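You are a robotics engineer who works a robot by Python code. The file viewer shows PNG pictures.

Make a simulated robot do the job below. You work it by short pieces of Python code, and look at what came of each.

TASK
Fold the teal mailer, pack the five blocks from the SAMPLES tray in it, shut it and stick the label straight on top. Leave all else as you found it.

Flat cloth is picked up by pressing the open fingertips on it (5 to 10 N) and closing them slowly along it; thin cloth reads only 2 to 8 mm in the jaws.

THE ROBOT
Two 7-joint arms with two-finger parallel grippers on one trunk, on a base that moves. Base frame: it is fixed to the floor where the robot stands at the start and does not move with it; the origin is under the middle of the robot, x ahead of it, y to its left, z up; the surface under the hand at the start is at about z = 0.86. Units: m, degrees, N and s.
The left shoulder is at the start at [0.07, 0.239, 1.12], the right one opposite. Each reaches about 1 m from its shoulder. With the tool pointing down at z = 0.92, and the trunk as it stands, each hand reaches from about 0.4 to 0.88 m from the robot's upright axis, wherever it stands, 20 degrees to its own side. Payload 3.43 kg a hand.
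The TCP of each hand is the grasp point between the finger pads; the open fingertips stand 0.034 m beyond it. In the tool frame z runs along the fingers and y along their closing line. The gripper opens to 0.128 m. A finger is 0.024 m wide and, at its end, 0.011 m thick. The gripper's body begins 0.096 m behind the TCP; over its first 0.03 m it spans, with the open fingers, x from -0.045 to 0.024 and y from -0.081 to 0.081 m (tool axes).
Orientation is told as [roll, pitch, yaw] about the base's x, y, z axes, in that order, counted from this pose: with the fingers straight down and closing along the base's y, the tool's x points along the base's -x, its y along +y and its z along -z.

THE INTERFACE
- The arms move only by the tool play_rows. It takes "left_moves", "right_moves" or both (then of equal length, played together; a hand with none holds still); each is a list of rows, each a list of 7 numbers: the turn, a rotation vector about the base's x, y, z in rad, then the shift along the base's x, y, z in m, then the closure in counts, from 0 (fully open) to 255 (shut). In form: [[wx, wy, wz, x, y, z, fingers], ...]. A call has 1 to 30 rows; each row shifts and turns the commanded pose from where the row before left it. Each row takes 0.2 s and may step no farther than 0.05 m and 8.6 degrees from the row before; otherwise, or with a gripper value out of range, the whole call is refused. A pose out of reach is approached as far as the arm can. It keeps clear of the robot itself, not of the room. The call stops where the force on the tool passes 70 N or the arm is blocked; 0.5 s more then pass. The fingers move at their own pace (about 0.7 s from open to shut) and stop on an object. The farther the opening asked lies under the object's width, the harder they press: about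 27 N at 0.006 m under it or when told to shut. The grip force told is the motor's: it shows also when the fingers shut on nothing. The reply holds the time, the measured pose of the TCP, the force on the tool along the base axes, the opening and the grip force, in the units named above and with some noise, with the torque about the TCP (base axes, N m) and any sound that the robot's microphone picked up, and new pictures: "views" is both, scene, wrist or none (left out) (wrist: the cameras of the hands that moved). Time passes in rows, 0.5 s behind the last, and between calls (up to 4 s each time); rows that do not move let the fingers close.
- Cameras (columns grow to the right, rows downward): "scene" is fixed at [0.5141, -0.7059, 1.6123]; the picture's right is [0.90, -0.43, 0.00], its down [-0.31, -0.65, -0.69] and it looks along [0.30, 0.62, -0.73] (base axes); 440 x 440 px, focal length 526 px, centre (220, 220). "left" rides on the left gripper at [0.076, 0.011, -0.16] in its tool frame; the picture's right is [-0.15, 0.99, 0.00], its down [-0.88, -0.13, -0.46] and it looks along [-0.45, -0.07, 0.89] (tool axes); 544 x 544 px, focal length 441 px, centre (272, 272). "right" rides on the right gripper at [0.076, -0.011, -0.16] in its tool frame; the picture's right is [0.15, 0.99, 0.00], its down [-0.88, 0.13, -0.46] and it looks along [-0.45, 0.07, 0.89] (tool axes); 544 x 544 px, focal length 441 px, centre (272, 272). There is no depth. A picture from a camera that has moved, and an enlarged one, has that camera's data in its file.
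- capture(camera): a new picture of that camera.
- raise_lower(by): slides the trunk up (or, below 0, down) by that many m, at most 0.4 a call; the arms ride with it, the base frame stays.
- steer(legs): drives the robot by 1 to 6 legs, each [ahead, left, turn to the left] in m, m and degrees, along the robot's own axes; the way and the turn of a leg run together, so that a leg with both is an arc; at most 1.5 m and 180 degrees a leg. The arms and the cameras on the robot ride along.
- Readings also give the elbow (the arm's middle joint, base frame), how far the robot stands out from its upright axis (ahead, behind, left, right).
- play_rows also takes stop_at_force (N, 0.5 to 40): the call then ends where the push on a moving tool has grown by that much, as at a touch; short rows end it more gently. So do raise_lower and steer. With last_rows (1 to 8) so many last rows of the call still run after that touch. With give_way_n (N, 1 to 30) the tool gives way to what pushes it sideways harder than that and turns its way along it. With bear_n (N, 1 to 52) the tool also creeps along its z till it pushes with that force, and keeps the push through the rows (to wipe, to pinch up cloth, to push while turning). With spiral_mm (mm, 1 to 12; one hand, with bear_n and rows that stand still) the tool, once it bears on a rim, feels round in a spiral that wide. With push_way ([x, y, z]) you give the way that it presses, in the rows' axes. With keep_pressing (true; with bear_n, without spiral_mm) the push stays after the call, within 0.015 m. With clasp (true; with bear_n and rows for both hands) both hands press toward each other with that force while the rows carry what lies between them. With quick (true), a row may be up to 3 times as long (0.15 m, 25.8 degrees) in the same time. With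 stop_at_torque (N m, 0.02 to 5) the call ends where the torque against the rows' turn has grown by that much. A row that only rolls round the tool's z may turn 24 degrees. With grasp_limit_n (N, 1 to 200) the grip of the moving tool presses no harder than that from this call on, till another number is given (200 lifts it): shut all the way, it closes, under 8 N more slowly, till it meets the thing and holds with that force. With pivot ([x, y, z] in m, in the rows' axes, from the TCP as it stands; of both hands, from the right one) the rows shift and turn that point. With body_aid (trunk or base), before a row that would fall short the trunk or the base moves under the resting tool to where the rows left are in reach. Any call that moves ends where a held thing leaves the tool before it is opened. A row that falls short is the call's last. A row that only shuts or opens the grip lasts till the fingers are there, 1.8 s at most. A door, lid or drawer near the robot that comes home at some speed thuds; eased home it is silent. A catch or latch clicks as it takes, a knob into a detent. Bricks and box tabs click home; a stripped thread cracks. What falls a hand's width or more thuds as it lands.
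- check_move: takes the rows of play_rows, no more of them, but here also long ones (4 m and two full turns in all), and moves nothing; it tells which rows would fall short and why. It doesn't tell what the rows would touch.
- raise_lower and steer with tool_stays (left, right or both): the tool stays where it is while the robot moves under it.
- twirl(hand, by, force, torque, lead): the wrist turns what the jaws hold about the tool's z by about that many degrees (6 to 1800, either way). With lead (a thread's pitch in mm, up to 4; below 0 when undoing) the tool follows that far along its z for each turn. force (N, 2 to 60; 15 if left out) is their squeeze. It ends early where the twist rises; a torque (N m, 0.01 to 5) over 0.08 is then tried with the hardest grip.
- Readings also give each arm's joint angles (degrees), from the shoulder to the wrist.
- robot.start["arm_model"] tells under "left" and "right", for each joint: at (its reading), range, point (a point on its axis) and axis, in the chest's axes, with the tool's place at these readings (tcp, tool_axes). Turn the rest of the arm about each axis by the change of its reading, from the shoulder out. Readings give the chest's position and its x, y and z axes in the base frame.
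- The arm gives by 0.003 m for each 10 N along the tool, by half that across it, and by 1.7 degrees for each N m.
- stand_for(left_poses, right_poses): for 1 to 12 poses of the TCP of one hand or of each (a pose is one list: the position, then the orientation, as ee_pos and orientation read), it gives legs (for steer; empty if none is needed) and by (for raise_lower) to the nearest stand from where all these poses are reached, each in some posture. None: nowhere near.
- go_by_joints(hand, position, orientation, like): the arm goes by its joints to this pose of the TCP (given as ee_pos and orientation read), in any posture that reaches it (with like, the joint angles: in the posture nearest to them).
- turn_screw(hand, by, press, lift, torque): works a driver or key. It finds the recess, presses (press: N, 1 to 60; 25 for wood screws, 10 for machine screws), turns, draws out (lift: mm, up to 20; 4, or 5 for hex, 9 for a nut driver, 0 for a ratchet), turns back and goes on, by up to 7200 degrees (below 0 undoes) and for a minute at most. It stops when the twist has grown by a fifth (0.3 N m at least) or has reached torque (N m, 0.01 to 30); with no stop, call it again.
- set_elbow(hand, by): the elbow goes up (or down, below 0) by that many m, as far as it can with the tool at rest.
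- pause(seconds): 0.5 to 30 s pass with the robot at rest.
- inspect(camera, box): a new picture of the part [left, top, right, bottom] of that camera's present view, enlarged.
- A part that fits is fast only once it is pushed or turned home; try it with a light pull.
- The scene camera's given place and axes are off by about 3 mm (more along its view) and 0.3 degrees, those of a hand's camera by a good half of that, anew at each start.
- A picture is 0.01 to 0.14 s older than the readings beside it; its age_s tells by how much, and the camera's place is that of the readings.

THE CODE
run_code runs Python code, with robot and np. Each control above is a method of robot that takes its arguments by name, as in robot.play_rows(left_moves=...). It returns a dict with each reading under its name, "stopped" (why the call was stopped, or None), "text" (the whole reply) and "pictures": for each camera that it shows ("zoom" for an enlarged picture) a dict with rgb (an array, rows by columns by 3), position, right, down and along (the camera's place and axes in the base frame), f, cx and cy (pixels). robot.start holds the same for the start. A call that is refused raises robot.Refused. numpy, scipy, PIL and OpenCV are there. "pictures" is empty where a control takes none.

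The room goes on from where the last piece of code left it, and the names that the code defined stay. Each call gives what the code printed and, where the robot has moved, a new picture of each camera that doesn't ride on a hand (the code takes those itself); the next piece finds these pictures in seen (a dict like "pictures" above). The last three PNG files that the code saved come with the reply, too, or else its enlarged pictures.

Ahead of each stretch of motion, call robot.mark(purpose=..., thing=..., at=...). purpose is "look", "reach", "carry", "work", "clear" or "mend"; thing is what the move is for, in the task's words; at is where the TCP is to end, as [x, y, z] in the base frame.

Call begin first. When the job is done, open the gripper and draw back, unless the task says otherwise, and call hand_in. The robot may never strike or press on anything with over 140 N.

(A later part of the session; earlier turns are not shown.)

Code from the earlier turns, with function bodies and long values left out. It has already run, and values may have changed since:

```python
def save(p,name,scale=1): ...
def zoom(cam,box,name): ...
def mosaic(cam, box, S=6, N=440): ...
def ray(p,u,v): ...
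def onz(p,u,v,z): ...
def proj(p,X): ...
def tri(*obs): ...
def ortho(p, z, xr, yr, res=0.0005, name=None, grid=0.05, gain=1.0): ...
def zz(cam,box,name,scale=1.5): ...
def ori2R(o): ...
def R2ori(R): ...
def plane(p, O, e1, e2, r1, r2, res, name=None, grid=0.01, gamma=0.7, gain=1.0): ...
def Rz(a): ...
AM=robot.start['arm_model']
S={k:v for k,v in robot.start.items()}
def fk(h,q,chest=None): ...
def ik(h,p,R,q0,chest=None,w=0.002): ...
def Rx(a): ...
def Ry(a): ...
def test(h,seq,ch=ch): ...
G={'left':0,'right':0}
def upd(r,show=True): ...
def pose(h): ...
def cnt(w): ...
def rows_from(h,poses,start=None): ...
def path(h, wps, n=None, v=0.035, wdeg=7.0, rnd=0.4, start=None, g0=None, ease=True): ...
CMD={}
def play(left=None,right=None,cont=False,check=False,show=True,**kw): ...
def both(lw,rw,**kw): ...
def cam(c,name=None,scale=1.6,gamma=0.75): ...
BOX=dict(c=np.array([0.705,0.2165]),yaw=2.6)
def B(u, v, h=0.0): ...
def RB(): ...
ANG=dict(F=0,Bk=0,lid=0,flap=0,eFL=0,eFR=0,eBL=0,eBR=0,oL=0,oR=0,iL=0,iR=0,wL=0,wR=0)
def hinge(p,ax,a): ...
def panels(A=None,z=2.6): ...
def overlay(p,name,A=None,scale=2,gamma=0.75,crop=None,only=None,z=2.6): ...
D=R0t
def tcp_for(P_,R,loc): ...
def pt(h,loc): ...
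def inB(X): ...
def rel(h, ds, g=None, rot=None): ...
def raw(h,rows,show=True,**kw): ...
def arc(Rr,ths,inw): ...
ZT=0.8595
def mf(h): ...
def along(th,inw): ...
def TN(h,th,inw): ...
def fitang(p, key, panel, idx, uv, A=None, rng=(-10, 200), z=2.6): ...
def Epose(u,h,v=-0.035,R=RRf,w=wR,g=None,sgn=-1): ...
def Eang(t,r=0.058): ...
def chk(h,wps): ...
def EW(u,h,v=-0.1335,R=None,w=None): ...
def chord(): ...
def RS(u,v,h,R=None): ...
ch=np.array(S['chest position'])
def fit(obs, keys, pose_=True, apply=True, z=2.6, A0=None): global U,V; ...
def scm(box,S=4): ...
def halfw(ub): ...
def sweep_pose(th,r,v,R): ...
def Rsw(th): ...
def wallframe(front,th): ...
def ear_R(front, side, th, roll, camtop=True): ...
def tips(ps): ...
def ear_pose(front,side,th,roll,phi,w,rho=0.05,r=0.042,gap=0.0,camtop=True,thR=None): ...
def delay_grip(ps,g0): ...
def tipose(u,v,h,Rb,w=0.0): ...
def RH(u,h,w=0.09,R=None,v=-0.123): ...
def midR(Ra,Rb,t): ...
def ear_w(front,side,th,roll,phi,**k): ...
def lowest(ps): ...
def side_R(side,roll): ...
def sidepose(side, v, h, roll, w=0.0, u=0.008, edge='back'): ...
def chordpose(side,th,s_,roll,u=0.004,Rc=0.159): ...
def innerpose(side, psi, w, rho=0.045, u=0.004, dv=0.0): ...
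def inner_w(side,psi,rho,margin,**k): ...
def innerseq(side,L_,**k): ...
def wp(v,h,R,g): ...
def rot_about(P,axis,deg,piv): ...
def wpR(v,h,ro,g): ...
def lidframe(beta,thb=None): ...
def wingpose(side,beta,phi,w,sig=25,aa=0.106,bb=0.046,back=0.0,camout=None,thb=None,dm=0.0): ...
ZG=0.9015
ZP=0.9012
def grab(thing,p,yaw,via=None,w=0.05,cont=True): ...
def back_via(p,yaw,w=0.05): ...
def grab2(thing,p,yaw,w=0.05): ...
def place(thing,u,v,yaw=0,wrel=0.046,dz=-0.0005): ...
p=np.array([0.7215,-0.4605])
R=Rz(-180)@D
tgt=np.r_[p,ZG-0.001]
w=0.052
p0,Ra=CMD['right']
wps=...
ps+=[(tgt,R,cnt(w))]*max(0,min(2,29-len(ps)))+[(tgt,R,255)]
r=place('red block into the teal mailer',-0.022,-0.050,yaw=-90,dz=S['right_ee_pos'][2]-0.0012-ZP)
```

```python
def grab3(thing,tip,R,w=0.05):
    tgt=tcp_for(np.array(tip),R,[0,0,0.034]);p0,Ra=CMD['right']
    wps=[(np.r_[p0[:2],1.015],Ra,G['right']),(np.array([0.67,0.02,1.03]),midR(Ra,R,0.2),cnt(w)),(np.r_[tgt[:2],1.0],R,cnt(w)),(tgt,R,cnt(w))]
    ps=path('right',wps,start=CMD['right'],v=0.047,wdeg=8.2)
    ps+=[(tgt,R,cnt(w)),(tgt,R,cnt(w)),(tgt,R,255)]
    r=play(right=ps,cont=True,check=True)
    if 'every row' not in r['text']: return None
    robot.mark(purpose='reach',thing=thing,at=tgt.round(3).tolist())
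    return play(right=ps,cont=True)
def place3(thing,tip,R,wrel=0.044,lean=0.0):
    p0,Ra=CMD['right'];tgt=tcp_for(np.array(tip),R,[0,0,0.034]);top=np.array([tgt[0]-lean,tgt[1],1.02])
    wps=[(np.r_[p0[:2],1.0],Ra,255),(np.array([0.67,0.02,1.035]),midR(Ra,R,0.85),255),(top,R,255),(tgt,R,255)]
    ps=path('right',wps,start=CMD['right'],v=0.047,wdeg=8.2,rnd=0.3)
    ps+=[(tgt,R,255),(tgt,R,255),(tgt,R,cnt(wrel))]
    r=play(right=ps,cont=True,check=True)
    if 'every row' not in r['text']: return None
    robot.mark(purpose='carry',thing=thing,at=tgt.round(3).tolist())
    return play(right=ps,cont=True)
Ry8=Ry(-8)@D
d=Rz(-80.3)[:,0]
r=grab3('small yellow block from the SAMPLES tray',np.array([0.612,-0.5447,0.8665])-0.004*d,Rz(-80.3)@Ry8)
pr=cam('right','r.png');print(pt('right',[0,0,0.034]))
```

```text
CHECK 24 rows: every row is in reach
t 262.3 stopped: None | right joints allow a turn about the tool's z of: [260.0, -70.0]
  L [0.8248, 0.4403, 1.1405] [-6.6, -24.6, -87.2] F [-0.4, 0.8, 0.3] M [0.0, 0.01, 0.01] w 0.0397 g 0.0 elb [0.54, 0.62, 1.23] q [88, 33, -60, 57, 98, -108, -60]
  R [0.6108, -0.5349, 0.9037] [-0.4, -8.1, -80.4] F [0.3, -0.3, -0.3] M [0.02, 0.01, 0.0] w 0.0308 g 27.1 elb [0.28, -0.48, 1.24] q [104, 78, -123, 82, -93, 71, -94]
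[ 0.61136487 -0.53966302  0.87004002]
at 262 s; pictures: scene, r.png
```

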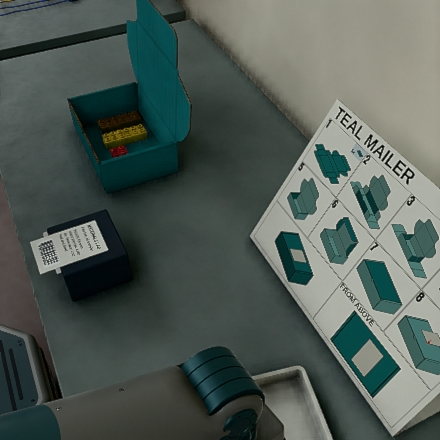

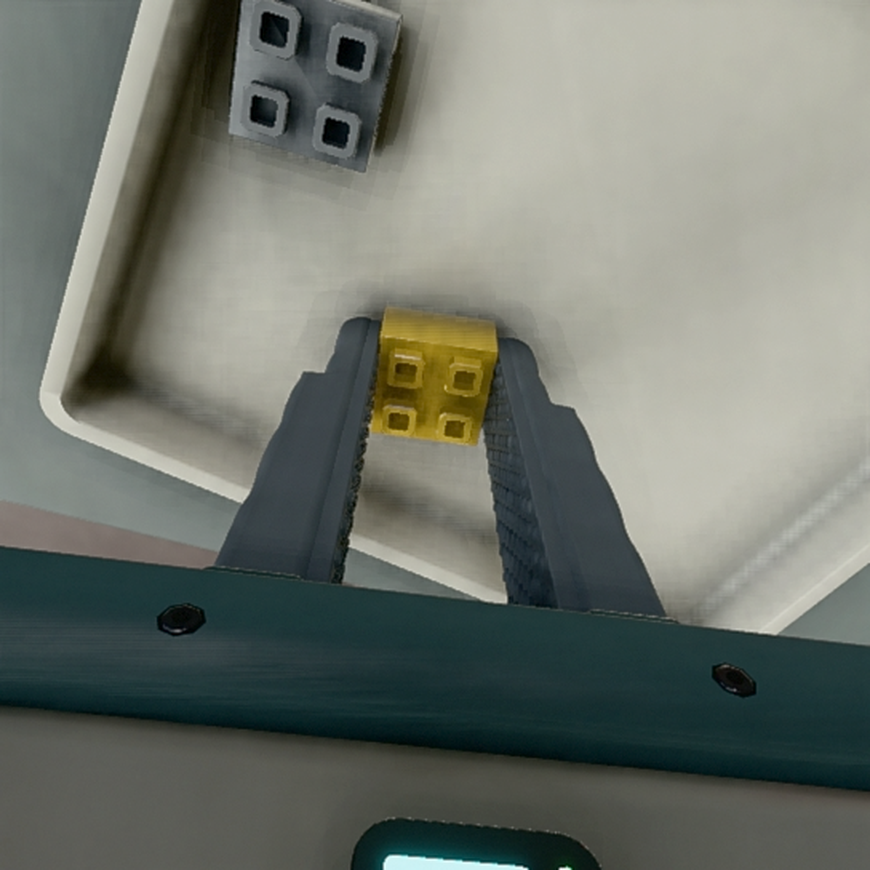

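```python
t_=B(0.045,-0.070,0);t_[2]=0.8662
r=place3('small yellow block into the teal mailer',t_,RB()@Ry8,lean=0.018)
pr=cam('right','r.png');print(inB(pt('right',[0,0,0.034])))
chk('right',[((0.74,0.165,1.02),D),((0.67,0.02,1.03),D),((0.567,-0.475,1.0),Rz(1.5)@D),((0.567,-0.475,0.9),Rz(1.5)@D)])
```

```text
CHECK 25 rows: every row is in reach
t 268.5 stopped: None | right joints allow a turn about the tool's z of: [280.0, -60.0]
  L [0.8256, 0.4419, 1.1409] [-6.6, -24.7, -87.1] F [0.1, 0.7, -0.1] M [-0.02, 0.0, -0.04] w 0.0397 g 0.1 elb [0.53, 0.62, 1.24] q [88, 33, -60, 57, 98, -108, -59]
  R [0.761, 0.1631, 0.9027] [-0.4, -8.3, -0.1] F [0.0, -0.1, 0.7] M [0.02, 0.0, 0.0] w 0.0442 g 0.1 elb [0.59, -0.13, 1.25] q [93, 12, -110, 84, -94, 69, -106]
[ 0.04540757 -0.07064593  0.00955694]
every row is in reach
at 269 s; pictures: scene, r.png
```

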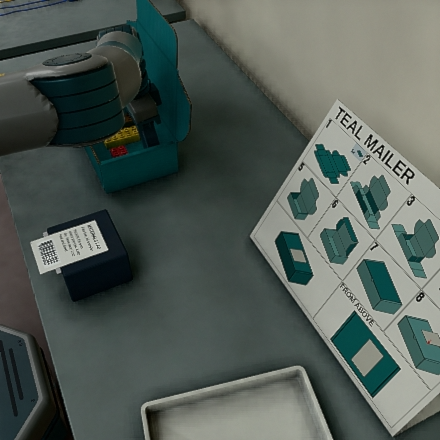

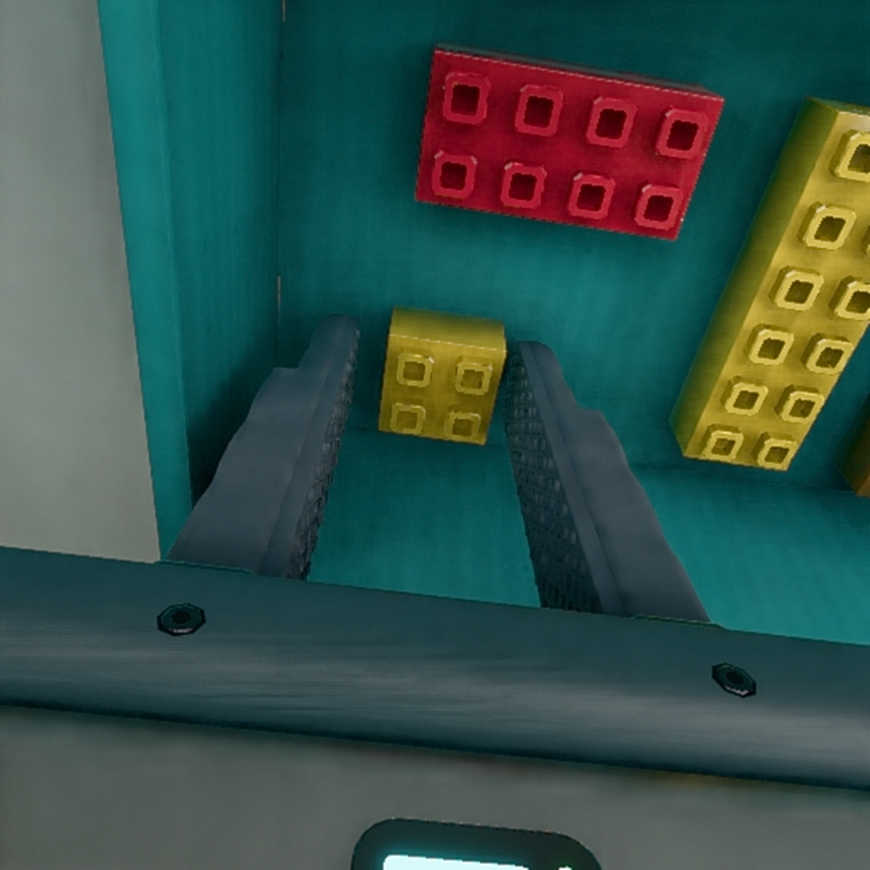

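```python
zt=0.8621+0.0237
for n,uv in {'red studs':[(466,100),(682,133),(453,175),(657,207)],'y2':[(415,371),(474,377),(407,418),(464,426)],'yl':[(826,227),(722,444),(774,454)]}.items():
    print(n,[np.round(inB(onz(pr,a/1.6,b/1.6,zt))[:2]*1000+[0,1.6],1).tolist() for a,b in uv])
p0,Ra=CMD['right'];R=Rz(1.5)@D;w=0.048
tgt=np.array([0.5695,-0.475,0.8995])
wps=[(np.array([p0[0]-0.02,p0[1],1.015]),Ra,G['right']),(np.array([0.66,0.02,1.03]),midR(Ra,R,0.4),cnt(w)),(np.r_[tgt[:2],1.0],R,cnt(w)),(tgt,R,cnt(w))]
ps=path('right',wps,start=CMD['right'],v=0.047,wdeg=8.2)
ps+=[(tgt,R,cnt(w)),(tgt,R,cnt(w)),(tgt,R,255)]
r=play(right=ps,cont=True,check=True)
if 'every row' in r['text']:
    robot.mark(purpose='reach',thing='grey block from the SAMPLES tray',at=tgt.round(3).tolist())
    r=play(right=ps,cont=True);pr=cam('right','r.png')
```

```text
red studs [[-28.6, -71.5], [-29.1, -24.3], [-13.0, -71.8], [-12.9, -24.5]]
y2 [[38.8, -73.8], [38.1, -58.0], [54.2, -74.1], [54.3, -58.0]]
yl [[-14.4, 15.4], [48.6, 15.0], [49.6, 30.7]]
CHECK 23 rows: every row is in reach
t 275.0 stopped: None | right joints allow a turn about the tool's z of: [340.0, 0.0]
  L [0.8253, 0.4403, 1.1417] [-6.6, -24.6, -87.1] F [-0.4, 1.3, -0.1] M [-0.01, 0.0, -0.01] w 0.0397 g 0.1 elb [0.53, 0.62, 1.24] q [88, 33, -60, 57, 98, -108, -60]
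  R [0.5719, -0.4754, 0.9043] [-0.3, -0.1, 1.4] F [0.3, 0.3, 0.0] M [0.01, 0.03, 0.0] w 0.0311 g 26.3 elb [0.24, -0.49, 1.23] q [99, 84, -114, 93, -90, 75, -172]
at 275 s; pictures: scene, r.png
```

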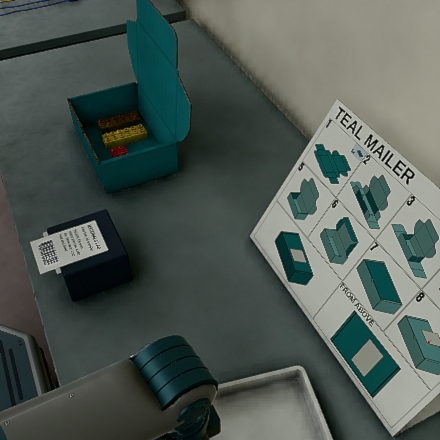

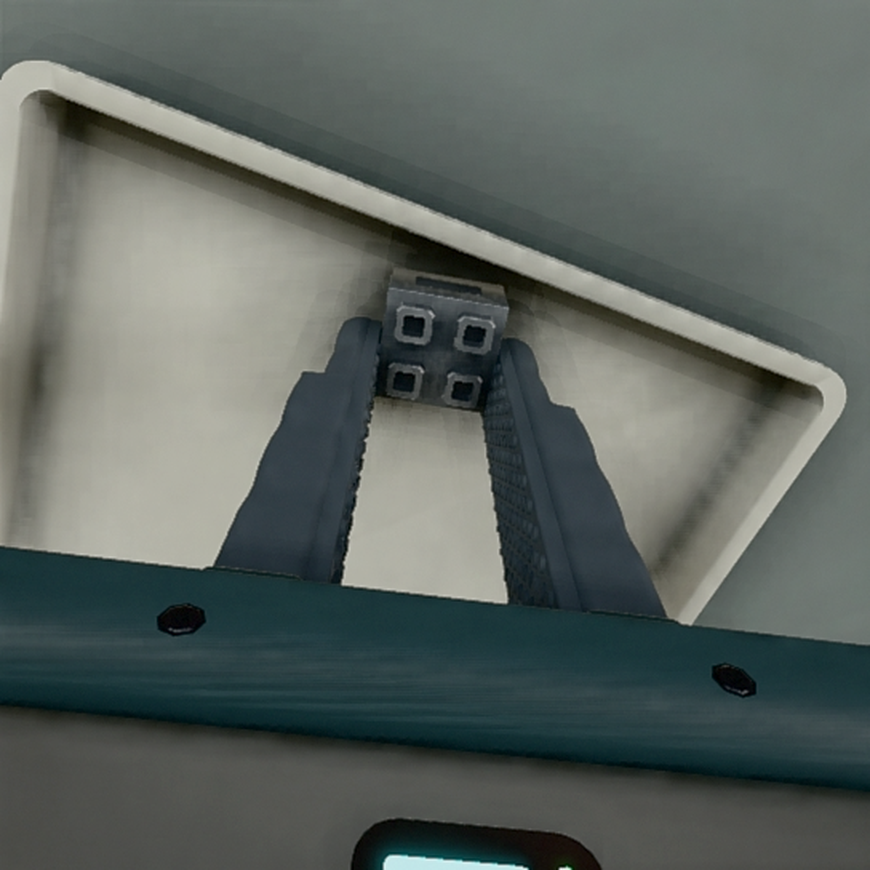

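```python
st=[onz(pr,a/1.6,b/1.6,0.8865) for a,b in[(414,325),(475,334),(405,380),(463,389)]]
off=(np.mean(st,0)-pose('right')[0])[:2];print('offset',off)
def rect(c,hx,hy,yaw=0):
    t=np.linspace(-1,1,9);P=np.array([(a*hx,b*hy) for a in t for b in t if abs(a)==1 or abs(b)==1]);return P@Rz(yaw)[:2,:2].T+np.array(c)
obs=[((-21,-48),16,32),((46.3,-66),16,16),((9.5,23),48,16)]
def dist(P): return min((np.linalg.norm(np.maximum(np.abs(P-np.array(c))-[hx,hy],0),axis=1)+np.minimum(np.max(np.abs(P-np.array(c))-[hx,hy],1),0)).min() for c,hx,hy in obs)
res=[]
for yaw in range(-90,61,5):
    Q=Rz(yaw)[:2,:2]
    for u in range(5,50,1):
        bu=max((Q@np.array([x,y]))[0] for x in(-24,45) for y in(-81,81))+u
        if bu>89: continue
        for v in range(-45,-14,1):
            c=np.array([u,v]);P=np.r_[rect(c+Q@np.array([off[0]*1000,0]),16,16,yaw),rect(c+Q@[0,23],12,7,yaw),rect(c-Q@[0,23],12,7,yaw)]
            res.append((round(dist(P),1),yaw,u,v,round(bu)))
res.sort(reverse=True);print(res[:12])
```

```text
offset [-0.00945631  0.0006935 ]
[(np.float64(0.3), -15, 24, -26, 88), (np.float64(0.2), -15, 24, -27, 88), (np.float64(0.1), -15, 24, -28, 88), (np.float64(-0.1), -15, 24, -25, 88), (np.float64(-0.2), -10, 23, -25, 81), (np.float64(-0.2), -15, 24, -29, 88), (np.float64(-0.3), -15, 24, -30, 88), (np.float64(-0.5), -10, 23, -26, 81), (np.float64(-0.5), -10, 23, -27, 81), (np.float64(-0.6), -10, 23, -24, 81), (np.float64(-0.7), -15, 24, -31, 88), (np.float64(-0.7), -15, 24, -32, 88)]
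at 275 s; pictures: none, as the robot has not moved
```

```python
Rg=RB()@Ry(-13)@Rz(-90)@D
zt_=0.8621+0.0005+0.0415*np.cos(np.radians(13))+0.016*np.sin(np.radians(13))-0.034*np.cos(np.radians(13))-0.0035
t_=B(0.034,-0.028,0);t_[2]=zt_
r=place3('grey block into the teal mailer',t_,Rg,wrel=0.040,lean=0.004)
pr=cam('right','r.png');print(inB(pt('right',[0,0,0.034])),zt_-ZT)
```

```text
CHECK 24 rows: every row is in reach
t 281.0 stopped: None | right joints allow a turn about the tool's z of: [180.0, -160.0]
  L [0.8254, 0.4423, 1.1414] [-6.6, -24.7, -87.1] F [-0.3, -1.1, 0.9] M [0.0, -0.02, 0.03] w 0.0397 g 0.1 elb [0.54, 0.62, 1.24] q [88, 33, -60, 57, 98, -108, -59]
  R [0.7455, 0.2053, 0.9072] [12.7, -0.2, -90.2] F [-0.1, -0.4, 0.6] M [0.0, -0.01, -0.04] w 0.0399 g 0.1 elb [0.59, -0.1, 1.24] q [94, 8, -110, 87, -99, 69, -7]
[ 0.03247432 -0.02834187  0.01453203] 0.010506992355390987
at 281 s; pictures: scene, r.png
```

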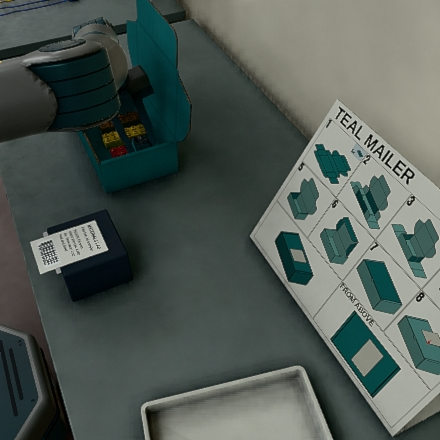

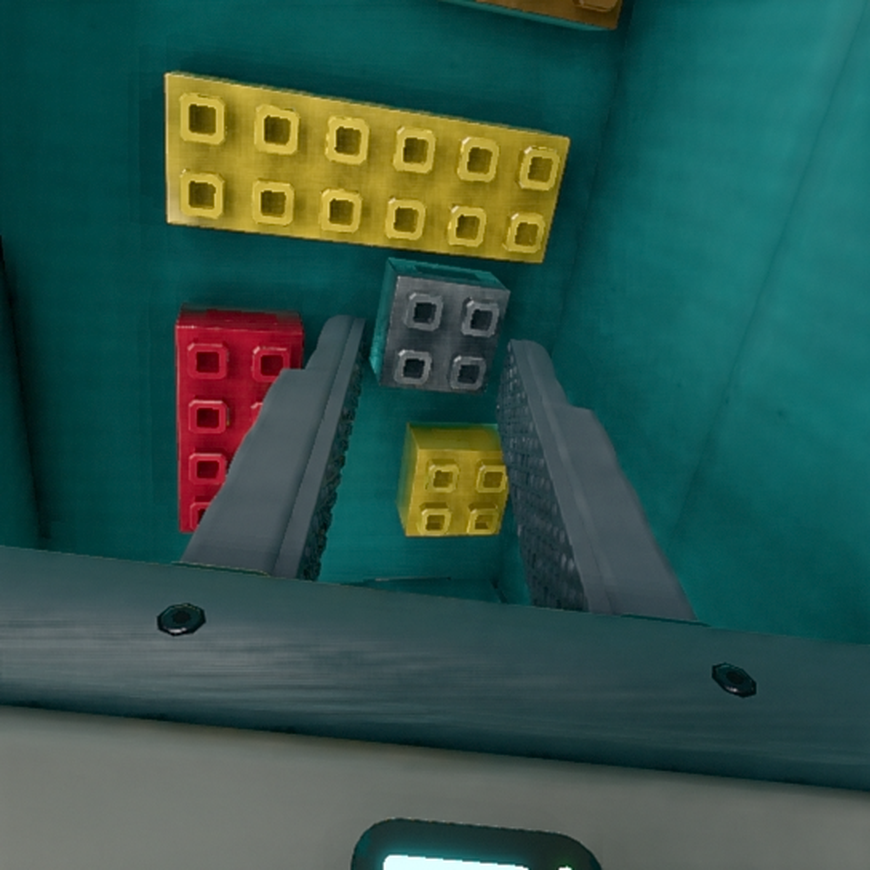

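```python
def flappose(beta,phi,w,sig=20,cc=0.030,vv=-0.078,back=0.0,thb=None,dm=0.0):
    H,a,n=lidframe(beta,thb);f=np.radians(phi);s_=np.radians(sig);Y=np.array([0,1.,0])
    c=a*np.cos(f)+n*np.sin(f);m=n*np.cos(f)-a*np.sin(f)
    z=Y*np.cos(s_)-c*np.sin(s_);x=c*np.cos(s_)+Y*np.sin(s_);R=RB()@np.stack([x,np.cross(z,x),z],1)
    C=H+a*0.156+c*cc+Y*vv-z*back+m*dm
    return (tcp_for(B(*C),R,[0,0,0.034]),R,cnt(w))
print(AM['right']['range'],S['chest position'],ch)
for dz in (0,0.08):
    c_=np.array(S['chest position'])+[0,0,dz];print('trunk',dz)
    test('right',[('pre',)+flappose(-5.6,0,0,back=0.07)[:2]]+[(('flap',ph),)+flappose(-5.6,ph,0)[:2] for ph in(0,50,105,60)]+[((be,ph,bk),)+wingpose(-1,be,ph,0,back=bk)[:2] for be,ph,bk in[(-5.6,0,.05),(-5.6,0,0),(-5.6,45,0),(-5.6,97,0),(15,97,0),(35,97,0),(48,95,0),(48,90,0.04)]],c_)
    test('left',[((be,ph,bk),)+wingpose(1,be,ph,0,back=bk)[:2] for be,ph,bk in[(-5.6,0,0),(-5.6,45,0),(-5.6,97,0),(15,97,0),(35,97,0),(48,95,0),(48,90,0.04)]],c_)
```

```text
[[-66.0, 170.0], [-23.0, 147.0], [-147.0, 147.0], [2.0, 144.0], [-164.0, 164.0], [-115.0, 115.0], [-172.0, 172.0]] [0.0987, 0.1698, 1.2317] [0.0941 0.1697 1.2314]
trunk 0
right pre [ 75.  33. -56.  66. -50.  75. -59.] err 0.000 0.0 elbow [ 0.53 -0.28  1.15]
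right ('flap', 0) [ 73.  28. -58.  68. -53.  68. -57.] err 0.000 0.0 elbow [ 0.54 -0.25  1.14]
right ('flap', 50) [ 61.  36. -51.  93. -70.  46. -88.] err 0.000 0.0 elbow [ 0.49 -0.3   1.07]
right ('flap', 105) [  39.   28.  -32.   97.  -71.   40. -153.] err 0.000 0.0 elbow [ 0.43 -0.26  0.95]
right ('flap', 60) [ 55.  34. -44.  96. -76.  46. -95.] err 0.000 0.0 elbow [ 0.48 -0.29  1.04]
right (-5.6, 0, 0.05) [ 87.  25. -66.  63. -79.  98. -48.] err 0.000 0.0 elbow [ 0.57 -0.22  1.23]
right (-5.6, 0, 0) [ 84.  24. -67.  65. -81.  94. -47.] err 0.000 0.0 elbow [ 0.57 -0.22  1.2 ]
right (-5.6, 45, 0) [ 81.  30. -66.  94. -99.  89.  17.] err 0.000 0.0 elbow [ 0.55 -0.26  1.19]
right (-5.6, 97, 0) [  83.   17.  -70.   96. -115.  106.   78.] err 0.000 0.0 elbow [ 0.58 -0.17  1.2 ]
right (15, 97, 0) [  78.   21.  -76.  119. -136.  108.   93.] err 0.000 0.0 elbow [ 0.57 -0.19  1.16]
right (35, 97, 0) [  75.   20.  -93.  131. -164.  112.  105.] err 0.000 0.0 elbow [ 0.56 -0.19  1.13]
right (48, 95, 0) [  96.    6. -132.  131. -164.  111.  144.] err 0.000 0.0 elbow [ 0.59 -0.09  1.26]
right (48, 90, 0.04) [ 101.    0. -138.  138. -160.  115.  150.] err 0.000 0.0 elbow [ 0.59 -0.05  1.29]
left (-5.6, 0, 0) [  81.   33.  -60.   63.   97. -101.  -57.] err 0.000 0.0 elbow [0.54 0.62 1.19]
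left (-5.6, 45, 0) [ 76.  41. -57.  94.  83. -92.   4.] err 0.000 0.0 elbow [0.5  0.67 1.17]
left (-5.6, 97, 0) [  77.   31.  -60.  103.   64. -109.   68.] err 0.000 0.0 elbow [0.54 0.6  1.16]
left (15, 97, 0) [  69.   37.  -63.  127.   43. -106.   79.] err 0.000 0.0 elbow [0.51 0.64 1.12]
left (35, 97, 0) [  59.   40.  -74.  140.    9. -103.   86.] err 0.000 0.0 elbow [0.47 0.66 1.06]
left (48, 95, 0) [ 52.  42. -84. 140. -17. -98.  88.] err 0.000 0.0 elbow [0.43 0.67 1.03]
left (48, 90, 0.04) [  57.   43.  -94.  144.  -20. -102.   89.] err 0.012 1.7 elbow [0.44 0.68 1.05]
trunk 0.08
right pre [ 68.  32. -57.  65. -51.  73. -66.] err 0.000 0.0 elbow [ 0.52 -0.28  1.19]
right ('flap', 0) [ 67.  28. -58.  66. -53.  67. -64.] err 0.000 0.0 elbow [ 0.53 -0.24  1.17]
right ('flap', 50) [ 53.  35. -50.  90. -69.  45. -97.] err 0.000 0.0 elbow [ 0.47 -0.29  1.11]
right ('flap', 105) [  33.   25.  -29.   90.  -68.   44. -166.] err 0.000 0.0 elbow [ 0.4  -0.23  0.99]
right ('flap', 60) [  47.   32.  -42.   93.  -75.   46. -105.] err 0.000 0.0 elbow [ 0.45 -0.28  1.07]
right (-5.6, 0, 0.05) [ 80.  25. -65.  65. -84.  93. -50.] err 0.000 0.0 elbow [ 0.56 -0.23  1.26]
right (-5.6, 0, 0) [ 76.  24. -66.  66. -86.  90. -49.] err 0.000 0.0 elbow [ 0.56 -0.22  1.23]
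right (-5.6, 45, 0) [  71.   29.  -63.   95. -107.   87.   15.] err 0.000 0.0 elbow [ 0.54 -0.26  1.2 ]
right (-5.6, 97, 0) [  71.   16.  -64.   97. -127.  108.   74.] err 0.000 0.0 elbow [ 0.57 -0.16  1.19]
right (15, 97, 0) [  64.   20.  -73.  118. -150.  107.   86.] err 0.000 0.0 elbow [ 0.54 -0.19  1.14]
right (35, 97, 0) [  83.   16. -116.  126. -164.  103.  125.] err 0.000 0.0 elbow [ 0.58 -0.16  1.25]
right (48, 95, 0) [  93.   -3. -145.  123. -164.  108.  157.] err 0.000 0.0 elbow [ 0.59 -0.03  1.31]
right (48, 90, 0.04) [  93.   -4. -147.  130. -164.  114.  156.] err 0.000 0.0 elbow [ 0.59 -0.02  1.31]
left (-5.6, 0, 0) [ 75.  34. -62.  64.  95. -95. -60.] err 0.000 0.0 elbow [0.53 0.62 1.23]
left (-5.6, 45, 0) [ 68.  42. -57.  95.  78. -87.   3.] err 0.000 0.0 elbow [0.48 0.67 1.2 ]
left (-5.6, 97, 0) [  67.   30.  -58.  104.   55. -107.   65.] err 0.000 0.0 elbow [0.52 0.6  1.18]
left (15, 97, 0) [  57.   36.  -63.  126.   31. -102.   76.] err 0.000 0.0 elbow [0.48 0.64 1.13]
left (35, 97, 0) [ 46.  40. -73. 134.  -3. -95.  83.] err 0.000 0.0 elbow [0.42 0.66 1.08]
left (48, 95, 0) [ 39.  42. -81. 131. -27. -88.  89.] err 0.000 0.0 elbow [0.38 0.67 1.05]
left (48, 90, 0.04) [ 38.  44. -83. 138. -30. -90.  84.] err 0.000 0.0 elbow [0.37 0.69 1.06]
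at 281 s; pictures: none, as the robot has not moved
```

```python
def chk2(h,wps):
    rows=rows_from(h,[(np.array(p[0]),p[1],G[h]) for p in wps]);r=robot.check_move(**{h+'_moves':rows});print(h,len(rows),r['text'][:500])
pre=[tipose(0.02,-0.03,0.12,Ry(-13)@Rz(-90)@D),flappose(-5.6,0,0,back=0.07)]
fl=[flappose(-5.6,ph,0) for ph in(0,35,70,105,60)]
for sig in (25,):
    wg=[wingpose(-1,be,ph,0,back=bk,sig=sig) for be,ph,bk in[(-5.6,0,.05),(-5.6,0,0),(-5.6,45,0),(-5.6,97,0),(15,97,0),(25,97,0),(35,97,0),(42,95,0),(42,90,0.04),(48,90,0.04)]]
    chk2('right',pre+fl+wg)
    chk2('left',[wingpose(1,be,ph,0,back=bk,sig=sig) for be,ph,bk in[(-5.6,0,0),(-5.6,45,0),(-5.6,97,0),(15,97,0),(25,97,0),(35,97,0),(42,95,0),(42,90,0.04),(48,90,0.04)]])
```

```text
right 17 every row is in reach
left 9 left hand would fall short: row 8, 9 (row 8: joint 4 at its end (1 is at the shoulder); short by 0.021 m and 3.0 degrees; the last pose is in reach with the trunk moved by 0.05 m; with body_aid the robot looks for a place from which the rows are in reach)
at 281 s; pictures: scene
```

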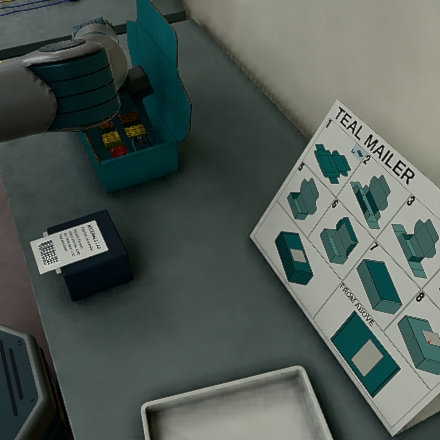

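```python
pl=mosaic('left',[60,60,380,400],S=3,N=544)
overlay(pl,'l.png',scale=1,only=['base','F','Bk','oL','lid','wL','flap','wR'],z=1.3)
sm=scm([60,0,210,200],S=5)
overlay(sm,'s.png',scale=1,only=['base','F','Bk','oR','lid','wL','flap','wR'],z=1.3)
P=pose('left');print(proj(pl,np.array([pt('left',[0.012,s_*0.01985,0.034]) for s_ in(-1,1)])))
```

```text
[[500.44416776 449.93528177]
 [756.57129807 413.12909994]]
at 281 s; pictures: l.png, s.png
```

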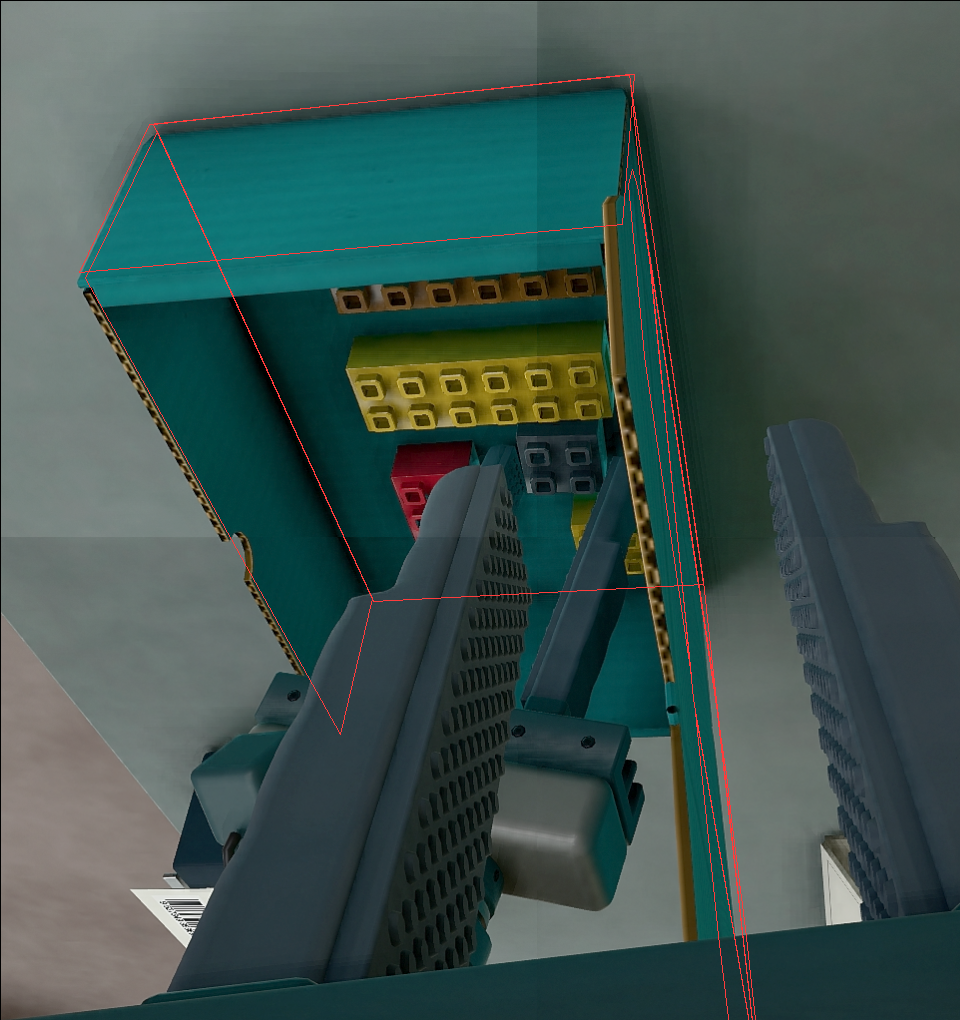

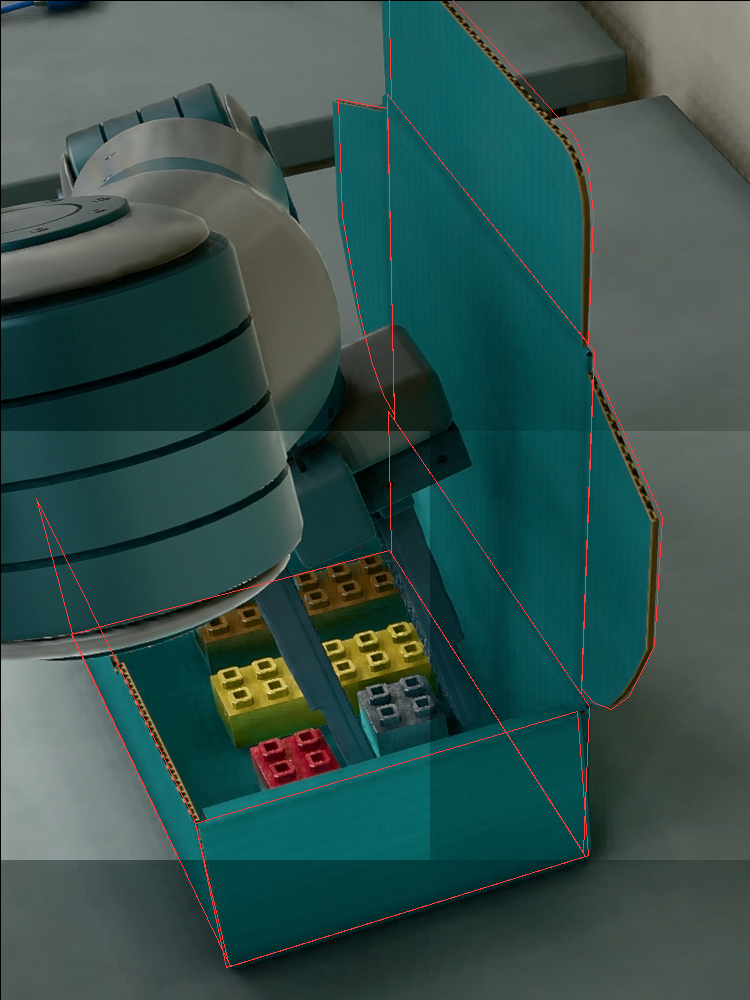

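```python
bl=np.array([6,15])
obs=[(pl,1,'wL',5,np.array((620,378))-bl),(pl,1,'wL',4,np.array((609,197))-bl),(pl,1,'wL',6,np.array((667,684))-bl),(pl,1,'oL',1,np.array((80,283))-bl),(pl,1,'oL',0,np.array((150,137))-bl),(pl,1,'oL',3,np.array((627,91))-bl),
(sm,1,'wR',5,(654,520)),(sm,1,'wR',6,(590,373)),(sm,1,'wL',5,(335,101)),(sm,1,'oR',0,(228,966)),(sm,1,'oR',3,(588,856)),(sm,1,'oR',1,(197,825)),(sm,1,'flap',(1,0),(585,250)),(sm,1,'flap',(3,4),(500,60))]
fit(obs,['Bk'],z=1.3,apply=False);fit(obs,['Bk','lid'],z=1.3,apply=True)
```

```text
c [0.7189 0.2338] yaw 0.39 {'Bk': 84.9} res mm [ 1.2 -1.4  1.6  0.2  2.4  1.5 -0.4  2.2 -0.2  1.8  2.  -0.9  1.2 -0.9
 -1.4 -2.6 -3.  -0.4 -0.9  1.1 -0.4 -0.4 -1.  -0.1 -0.4  1.3]
c [0.7191 0.2339] yaw 0.28 {'Bk': 87.3, 'lid': -3.6} res mm [ 1.  -1.4  0.2  0.5  2.5  1.5 -0.1  2.   0.2  1.6  2.5 -0.9  0.3 -0.5
 -1.6 -2.4 -3.2 -0.2 -1.   1.  -0.5 -0.4 -1.1 -0.2  0.3  0.1]
at 281 s; pictures: none, as the robot has not moved
```

```python
BOX['c']=np.array([0.7191,0.2338]);BOX['yaw']=0.3;U=RB()[:,0];V=RB()[:,1];ANG.update(Bk=85.2,lid=0);b0=ANG['Bk']-90
fp=flappose(b0,0,0.036,back=0.06)
rw=[tipose(0.030,-0.028,0.07,Ry(-13)@Rz(-90)@D,0.04),tipose(0.015,-0.04,0.135,Ry(-10)@Rz(-90)@D,0.036),tipose(0.035,-0.15,0.235,Ry(-5)@Rx(42)@Rz(-90)@D,0.036),fp]
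psr=path('right',rw,v=0.035,wdeg=7.5)
lg=wingpose(1,b0,0,0.034)
n=len(psr)
psl=[(pose('left')[0],pose('left')[1],G['left'])]*(n-7)+path('left',[lg],n=6)+[(lg[0],lg[1],cnt(0.012))]
psl+=[(lg[0],lg[1],255)]
print(n,[np.round(inB(p[0]+p[1][:,2]*0.034)*1000).tolist() for p in psr])
r=play(left=psl,right=psr,check=True)
if 'every row' in r['text']:
    robot.mark(purpose='reach',thing='teal mailer: tuck flap (right hand) and left lid wing (left hand)',at=fp[0].round(3).tolist())
    r=play(left=psl,right=psr)
    pr=cam('right');overlay(pr,'r.png',scale=1.8,only=['base','Bk','oR','lid','flap','wR'],z=1.3);pl=cam('left');overlay(pl,'l.png',scale=1.6,only=['base','Bk','oL','lid','flap','wL'],z=1.3)
```

```text
15 [[33.0, -29.0, 33.0], [30.0, -29.0, 66.0], [24.0, -33.0, 98.0], [17.0, -41.0, 129.0], [19.0, -59.0, 151.0], [22.0, -77.0, 167.0], [25.0, -95.0, 184.0], [29.0, -114.0, 201.0], [33.0, -131.0, 218.0], [41.0, -141.0, 234.0], [54.0, -144.0, 247.0], [69.0, -141.0, 259.0], [86.0, -138.0, 271.0], [97.0, -135.0, 280.0], [103.0, -134.0, 284.0]]
CHECK 16 rows: every row is in reach
t 285.7 stopped: None | left joints allow a turn about the tool's z of: [110.0, -230.0] / right joints allow a turn about the tool's z of: [280.0, -120.0]
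  L [0.8159, 0.4058, 1.0748] [-5.5, -25.0, -87.6] F [-0.5, 0.8, 1.2] M [0.06, 0.02, -0.01] w 0.0018 g 27.1 elb [0.53, 0.63, 1.19] q [80, 34, -59, 66, 96, -100, -55]
  R [0.8254, 0.0682, 1.1547] [-13.3, 69.3, -102.4] F [-0.8, -0.1, 0.1] M [0.02, 0.01, 0.0] w 0.0363 g 0.0 elb [0.52, -0.3, 1.18] q [80, 36, -69, 69, -40, 68, -64]
at 286 s; pictures: scene, r.png, l.png
```

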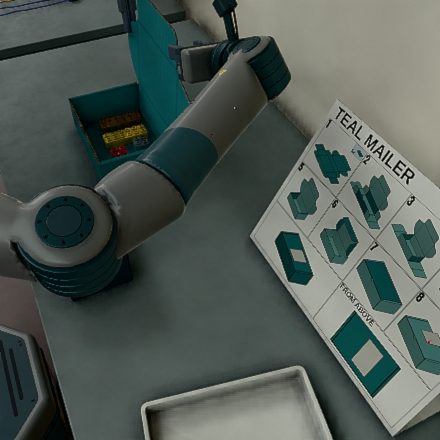

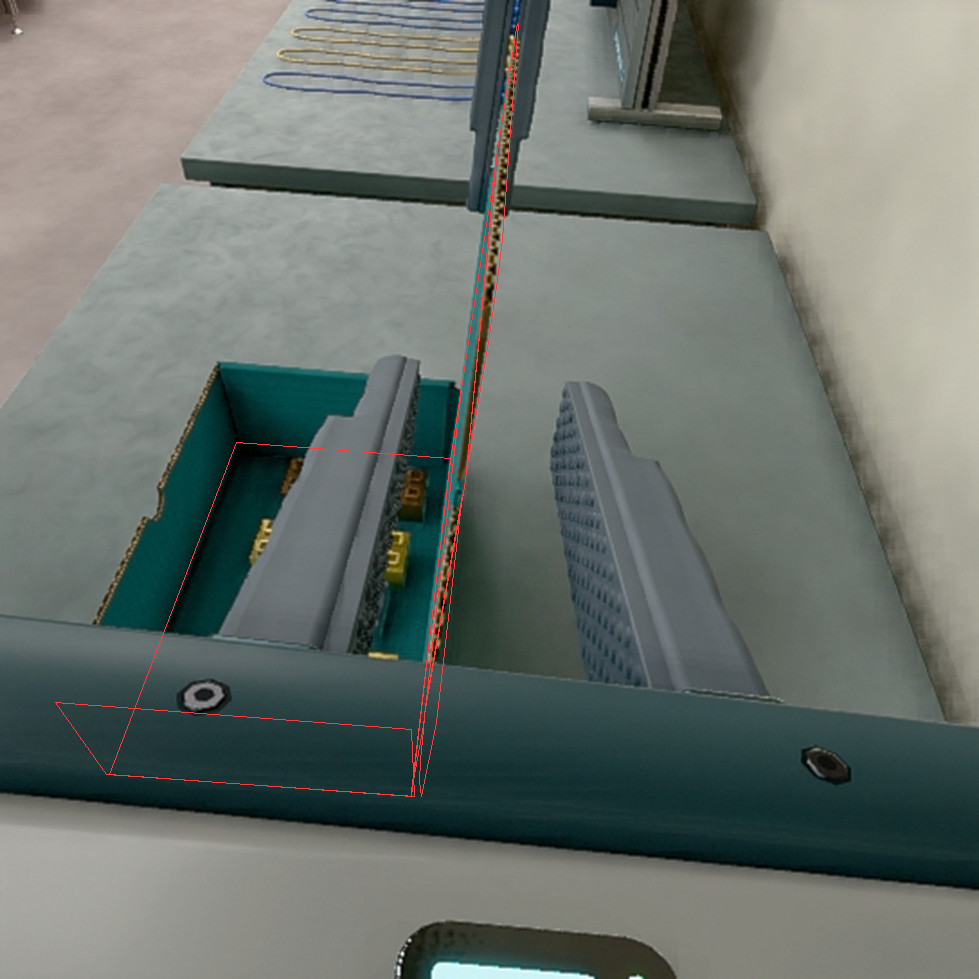

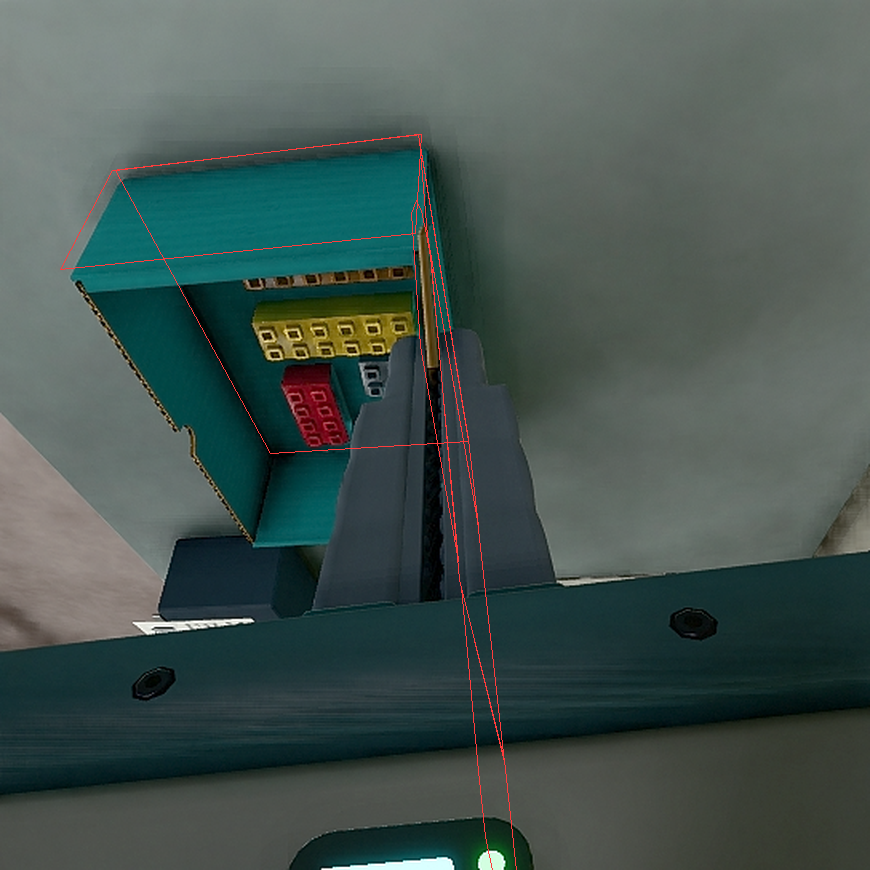

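```python
print(proj(pl,panels(z=1.3)['wL'][[4,5,6]])*1.6, proj(pl,np.array([pt('left',[0.012,0,0.034])]))*1.6)
def sh(P,d): return (P[0]+np.asarray(d),P[1],P[2])
dR=np.array([0.0015,-0.001,0])
g0=sh(flappose(b0,0,0.03),dR)
ps=path('right',[g0],n=4,start=CMD['right'])+[(g0[0],g0[1],cnt(0.03)),(g0[0],g0[1],255)]
ps+=[sh(flappose(b0,ph,0),dR) for ph in (3,8,15,23,31,39,47,55,63,71,79,87,95,101,105,107)]
r=play(right=ps,cont=True,check=True)
if 'every row' in r['text']:
    robot.mark(purpose='work',thing='teal mailer: crease the tuck flap',at=ps[-1][0].round(3).tolist())
    r=play(right=ps,cont=True)
    ANG['flap']=107
    pr=cam('right');overlay(pr,'r.png',scale=1.6,only=['base','Bk','oR','lid','flap','wR'],z=1.3);ps_=cam('scene');overlay(ps_,'s.png',scale=3,crop=(0,0,280,260),only=['base','Bk','oR','lid','flap','wR','wL'])
```

```text
[[411.77460003 213.89287166]
 [420.5889766  347.01292156]
 [458.61288722 562.33158164]] [[425.06715672 325.36267356]]
CHECK 22 rows: every row is in reach
t 291.0 stopped: None | right joints allow a turn about the tool's z of: [360.0, -10.0]
  L [0.8156, 0.4062, 1.0749] [-4.9, -24.9, -87.8] F [-0.8, 0.4, 0.8] M [0.12, -0.18, -0.03] w 0.0018 g 27.4 elb [0.53, 0.62, 1.19] q [80, 34, -59, 67, 96, -100, -55]
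  R [0.7791, 0.1221, 1.0849] [94.0, -11.1, -20.0] F [-0.3, -0.4, 0.4] M [0.01, 0.18, 0.01] w 0.0019 g 26.8 elb [0.43, -0.29, 0.97] q [42, 33, -39, 97, -62, 35, -161]
at 291 s; pictures: scene, r.png, s.png
```

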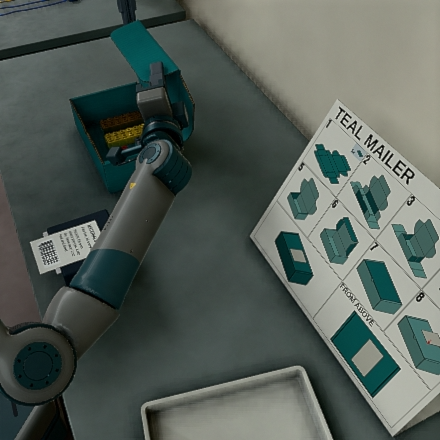

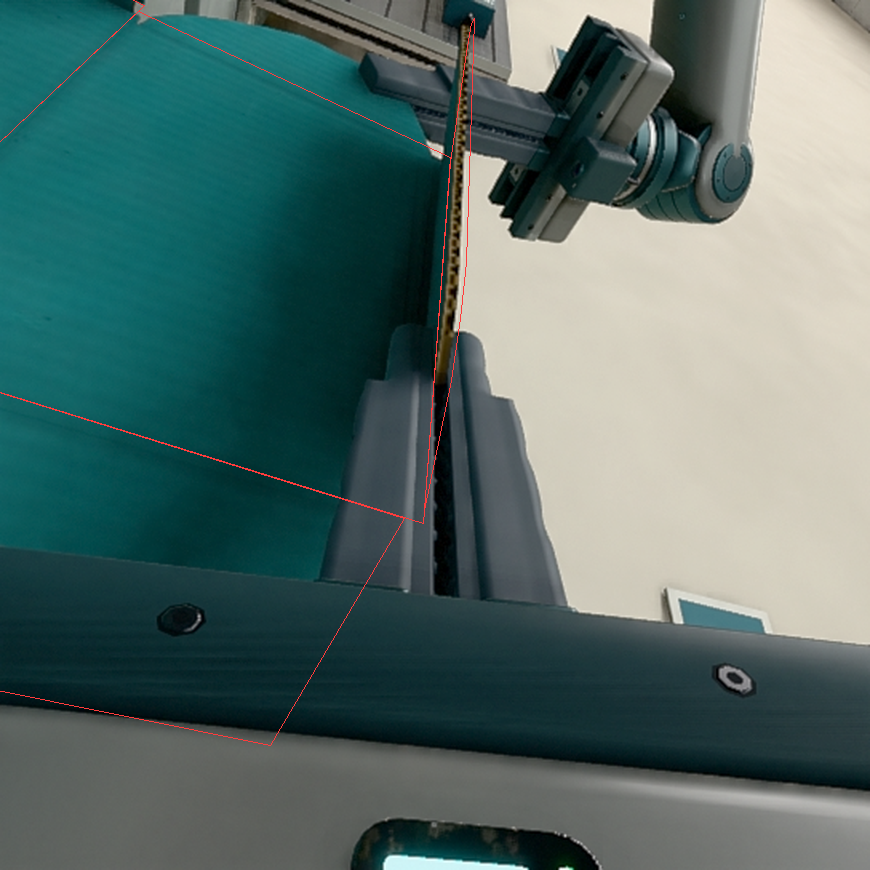

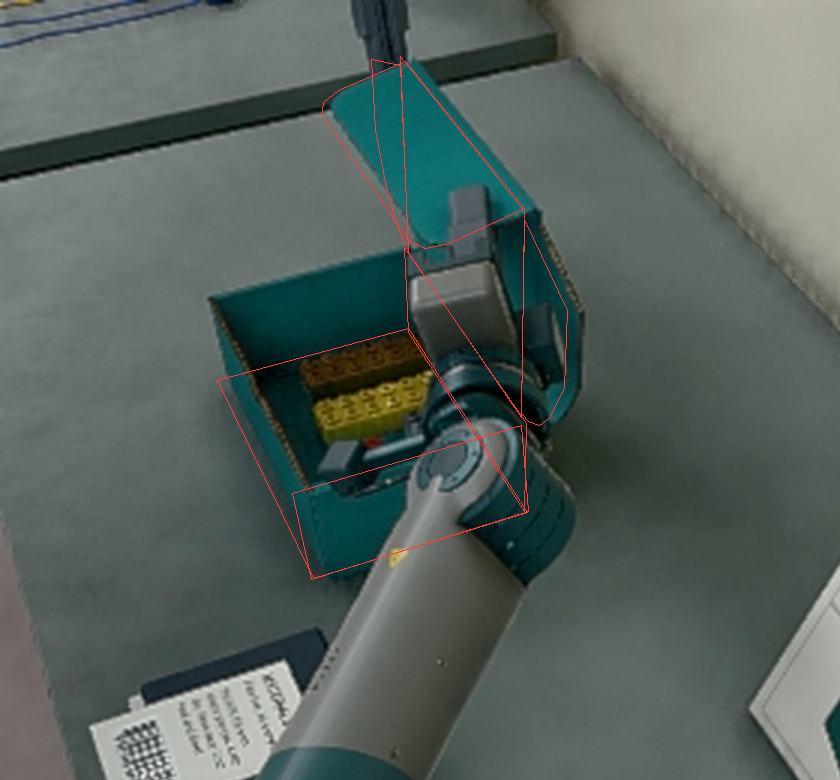

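```python
ps=[sh(flappose(b0,ph,0),dR) for ph in (103,95,87,79,71,65)]+[sh(flappose(b0,61,0.018),dR)]
f1=sh(flappose(b0,60,0.024,back=0.05),dR)
wp_=sh(wingpose(-1,b0,0,0.036,back=0.05),[0.003,0,0])
Rm=midR(f1[1],wp_[1],0.5)
mid=(tcp_for(B(0.083,-0.165,0.255),Rm,[0,0,0.034]),Rm,cnt(0.03))
ps+=path('right',[f1,mid,wp_],start=ps[-1][:2],g0=ps[-1][2],v=0.025,wdeg=8)
print([np.round(inB(p[0]+p[1][:,2]*0.034)*1000).tolist() for p in ps[6:]])
r=play(right=ps,cont=True,check=True)
if 'every row' in r['text']:
    robot.mark(purpose='reach',thing='teal mailer: right lid wing',at=wp_[0].round(3).tolist())
    r=play(right=ps,cont=True)
    ANG['flap']=59
    pr=mosaic('right',[110,40,430,360],S=3,N=544);overlay(pr,'r.png',scale=1,only=['base','F','Bk','oR','lid','flap','wR'],z=1.3)
    pl=mosaic('left',[40,60,360,380],S=3,N=544);overlay(pl,'l.png',scale=1,only=['base','F','Bk','oL','lid','flap','wL'],z=1.3)
    sm=scm([60,0,210,200],S=5);overlay(sm,'s.png',scale=1,only=['base','F','Bk','oR','lid','wL','flap','wR'],z=1.3)
    print(proj(pr,np.array([pt('right',[0.012,s_*0.018,0.034]) for s_ in(-1,1)])))
```

```text
[[76.0, -79.0, 251.0], [72.0, -91.0, 253.0], [66.0, -113.0, 258.0], [66.0, -132.0, 260.0], [71.0, -139.0, 258.0], [75.0, -147.0, 257.0], [79.0, -155.0, 255.0], [83.0, -162.0, 253.0], [87.0, -167.0, 249.0], [91.0, -171.0, 244.0], [95.0, -175.0, 239.0], [98.0, -178.0, 234.0], [101.0, -181.0, 231.0], [102.0, -182.0, 229.0]]
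CHECK 20 rows: every row is in reach
t 295.7 stopped: None | right joints allow a turn about the tool's z of: [250.0, -120.0]
  L [0.8173, 0.4058, 1.0736] [-5.1, -25.0, -87.7] F [-0.3, 0.3, 0.0] M [0.14, 0.04, 0.0] w 0.0018 g 27.3 elb [0.53, 0.62, 1.19] q [80, 34, -59, 67, 96, -100, -55]
  R [0.8242, 0.04, 1.1185] [-5.3, 25.1, -92.0] F [-0.3, 0.1, -0.4] M [-0.01, -0.01, 0.02] w 0.0359 g 0.1 elb [0.55, -0.24, 1.28] q [97, 28, -87, 65, -64, 86, -50]
[[377.21196302 473.57902685]
 [612.06761807 507.29246283]]
at 296 s; pictures: scene, r.png, l.png, s.png
```

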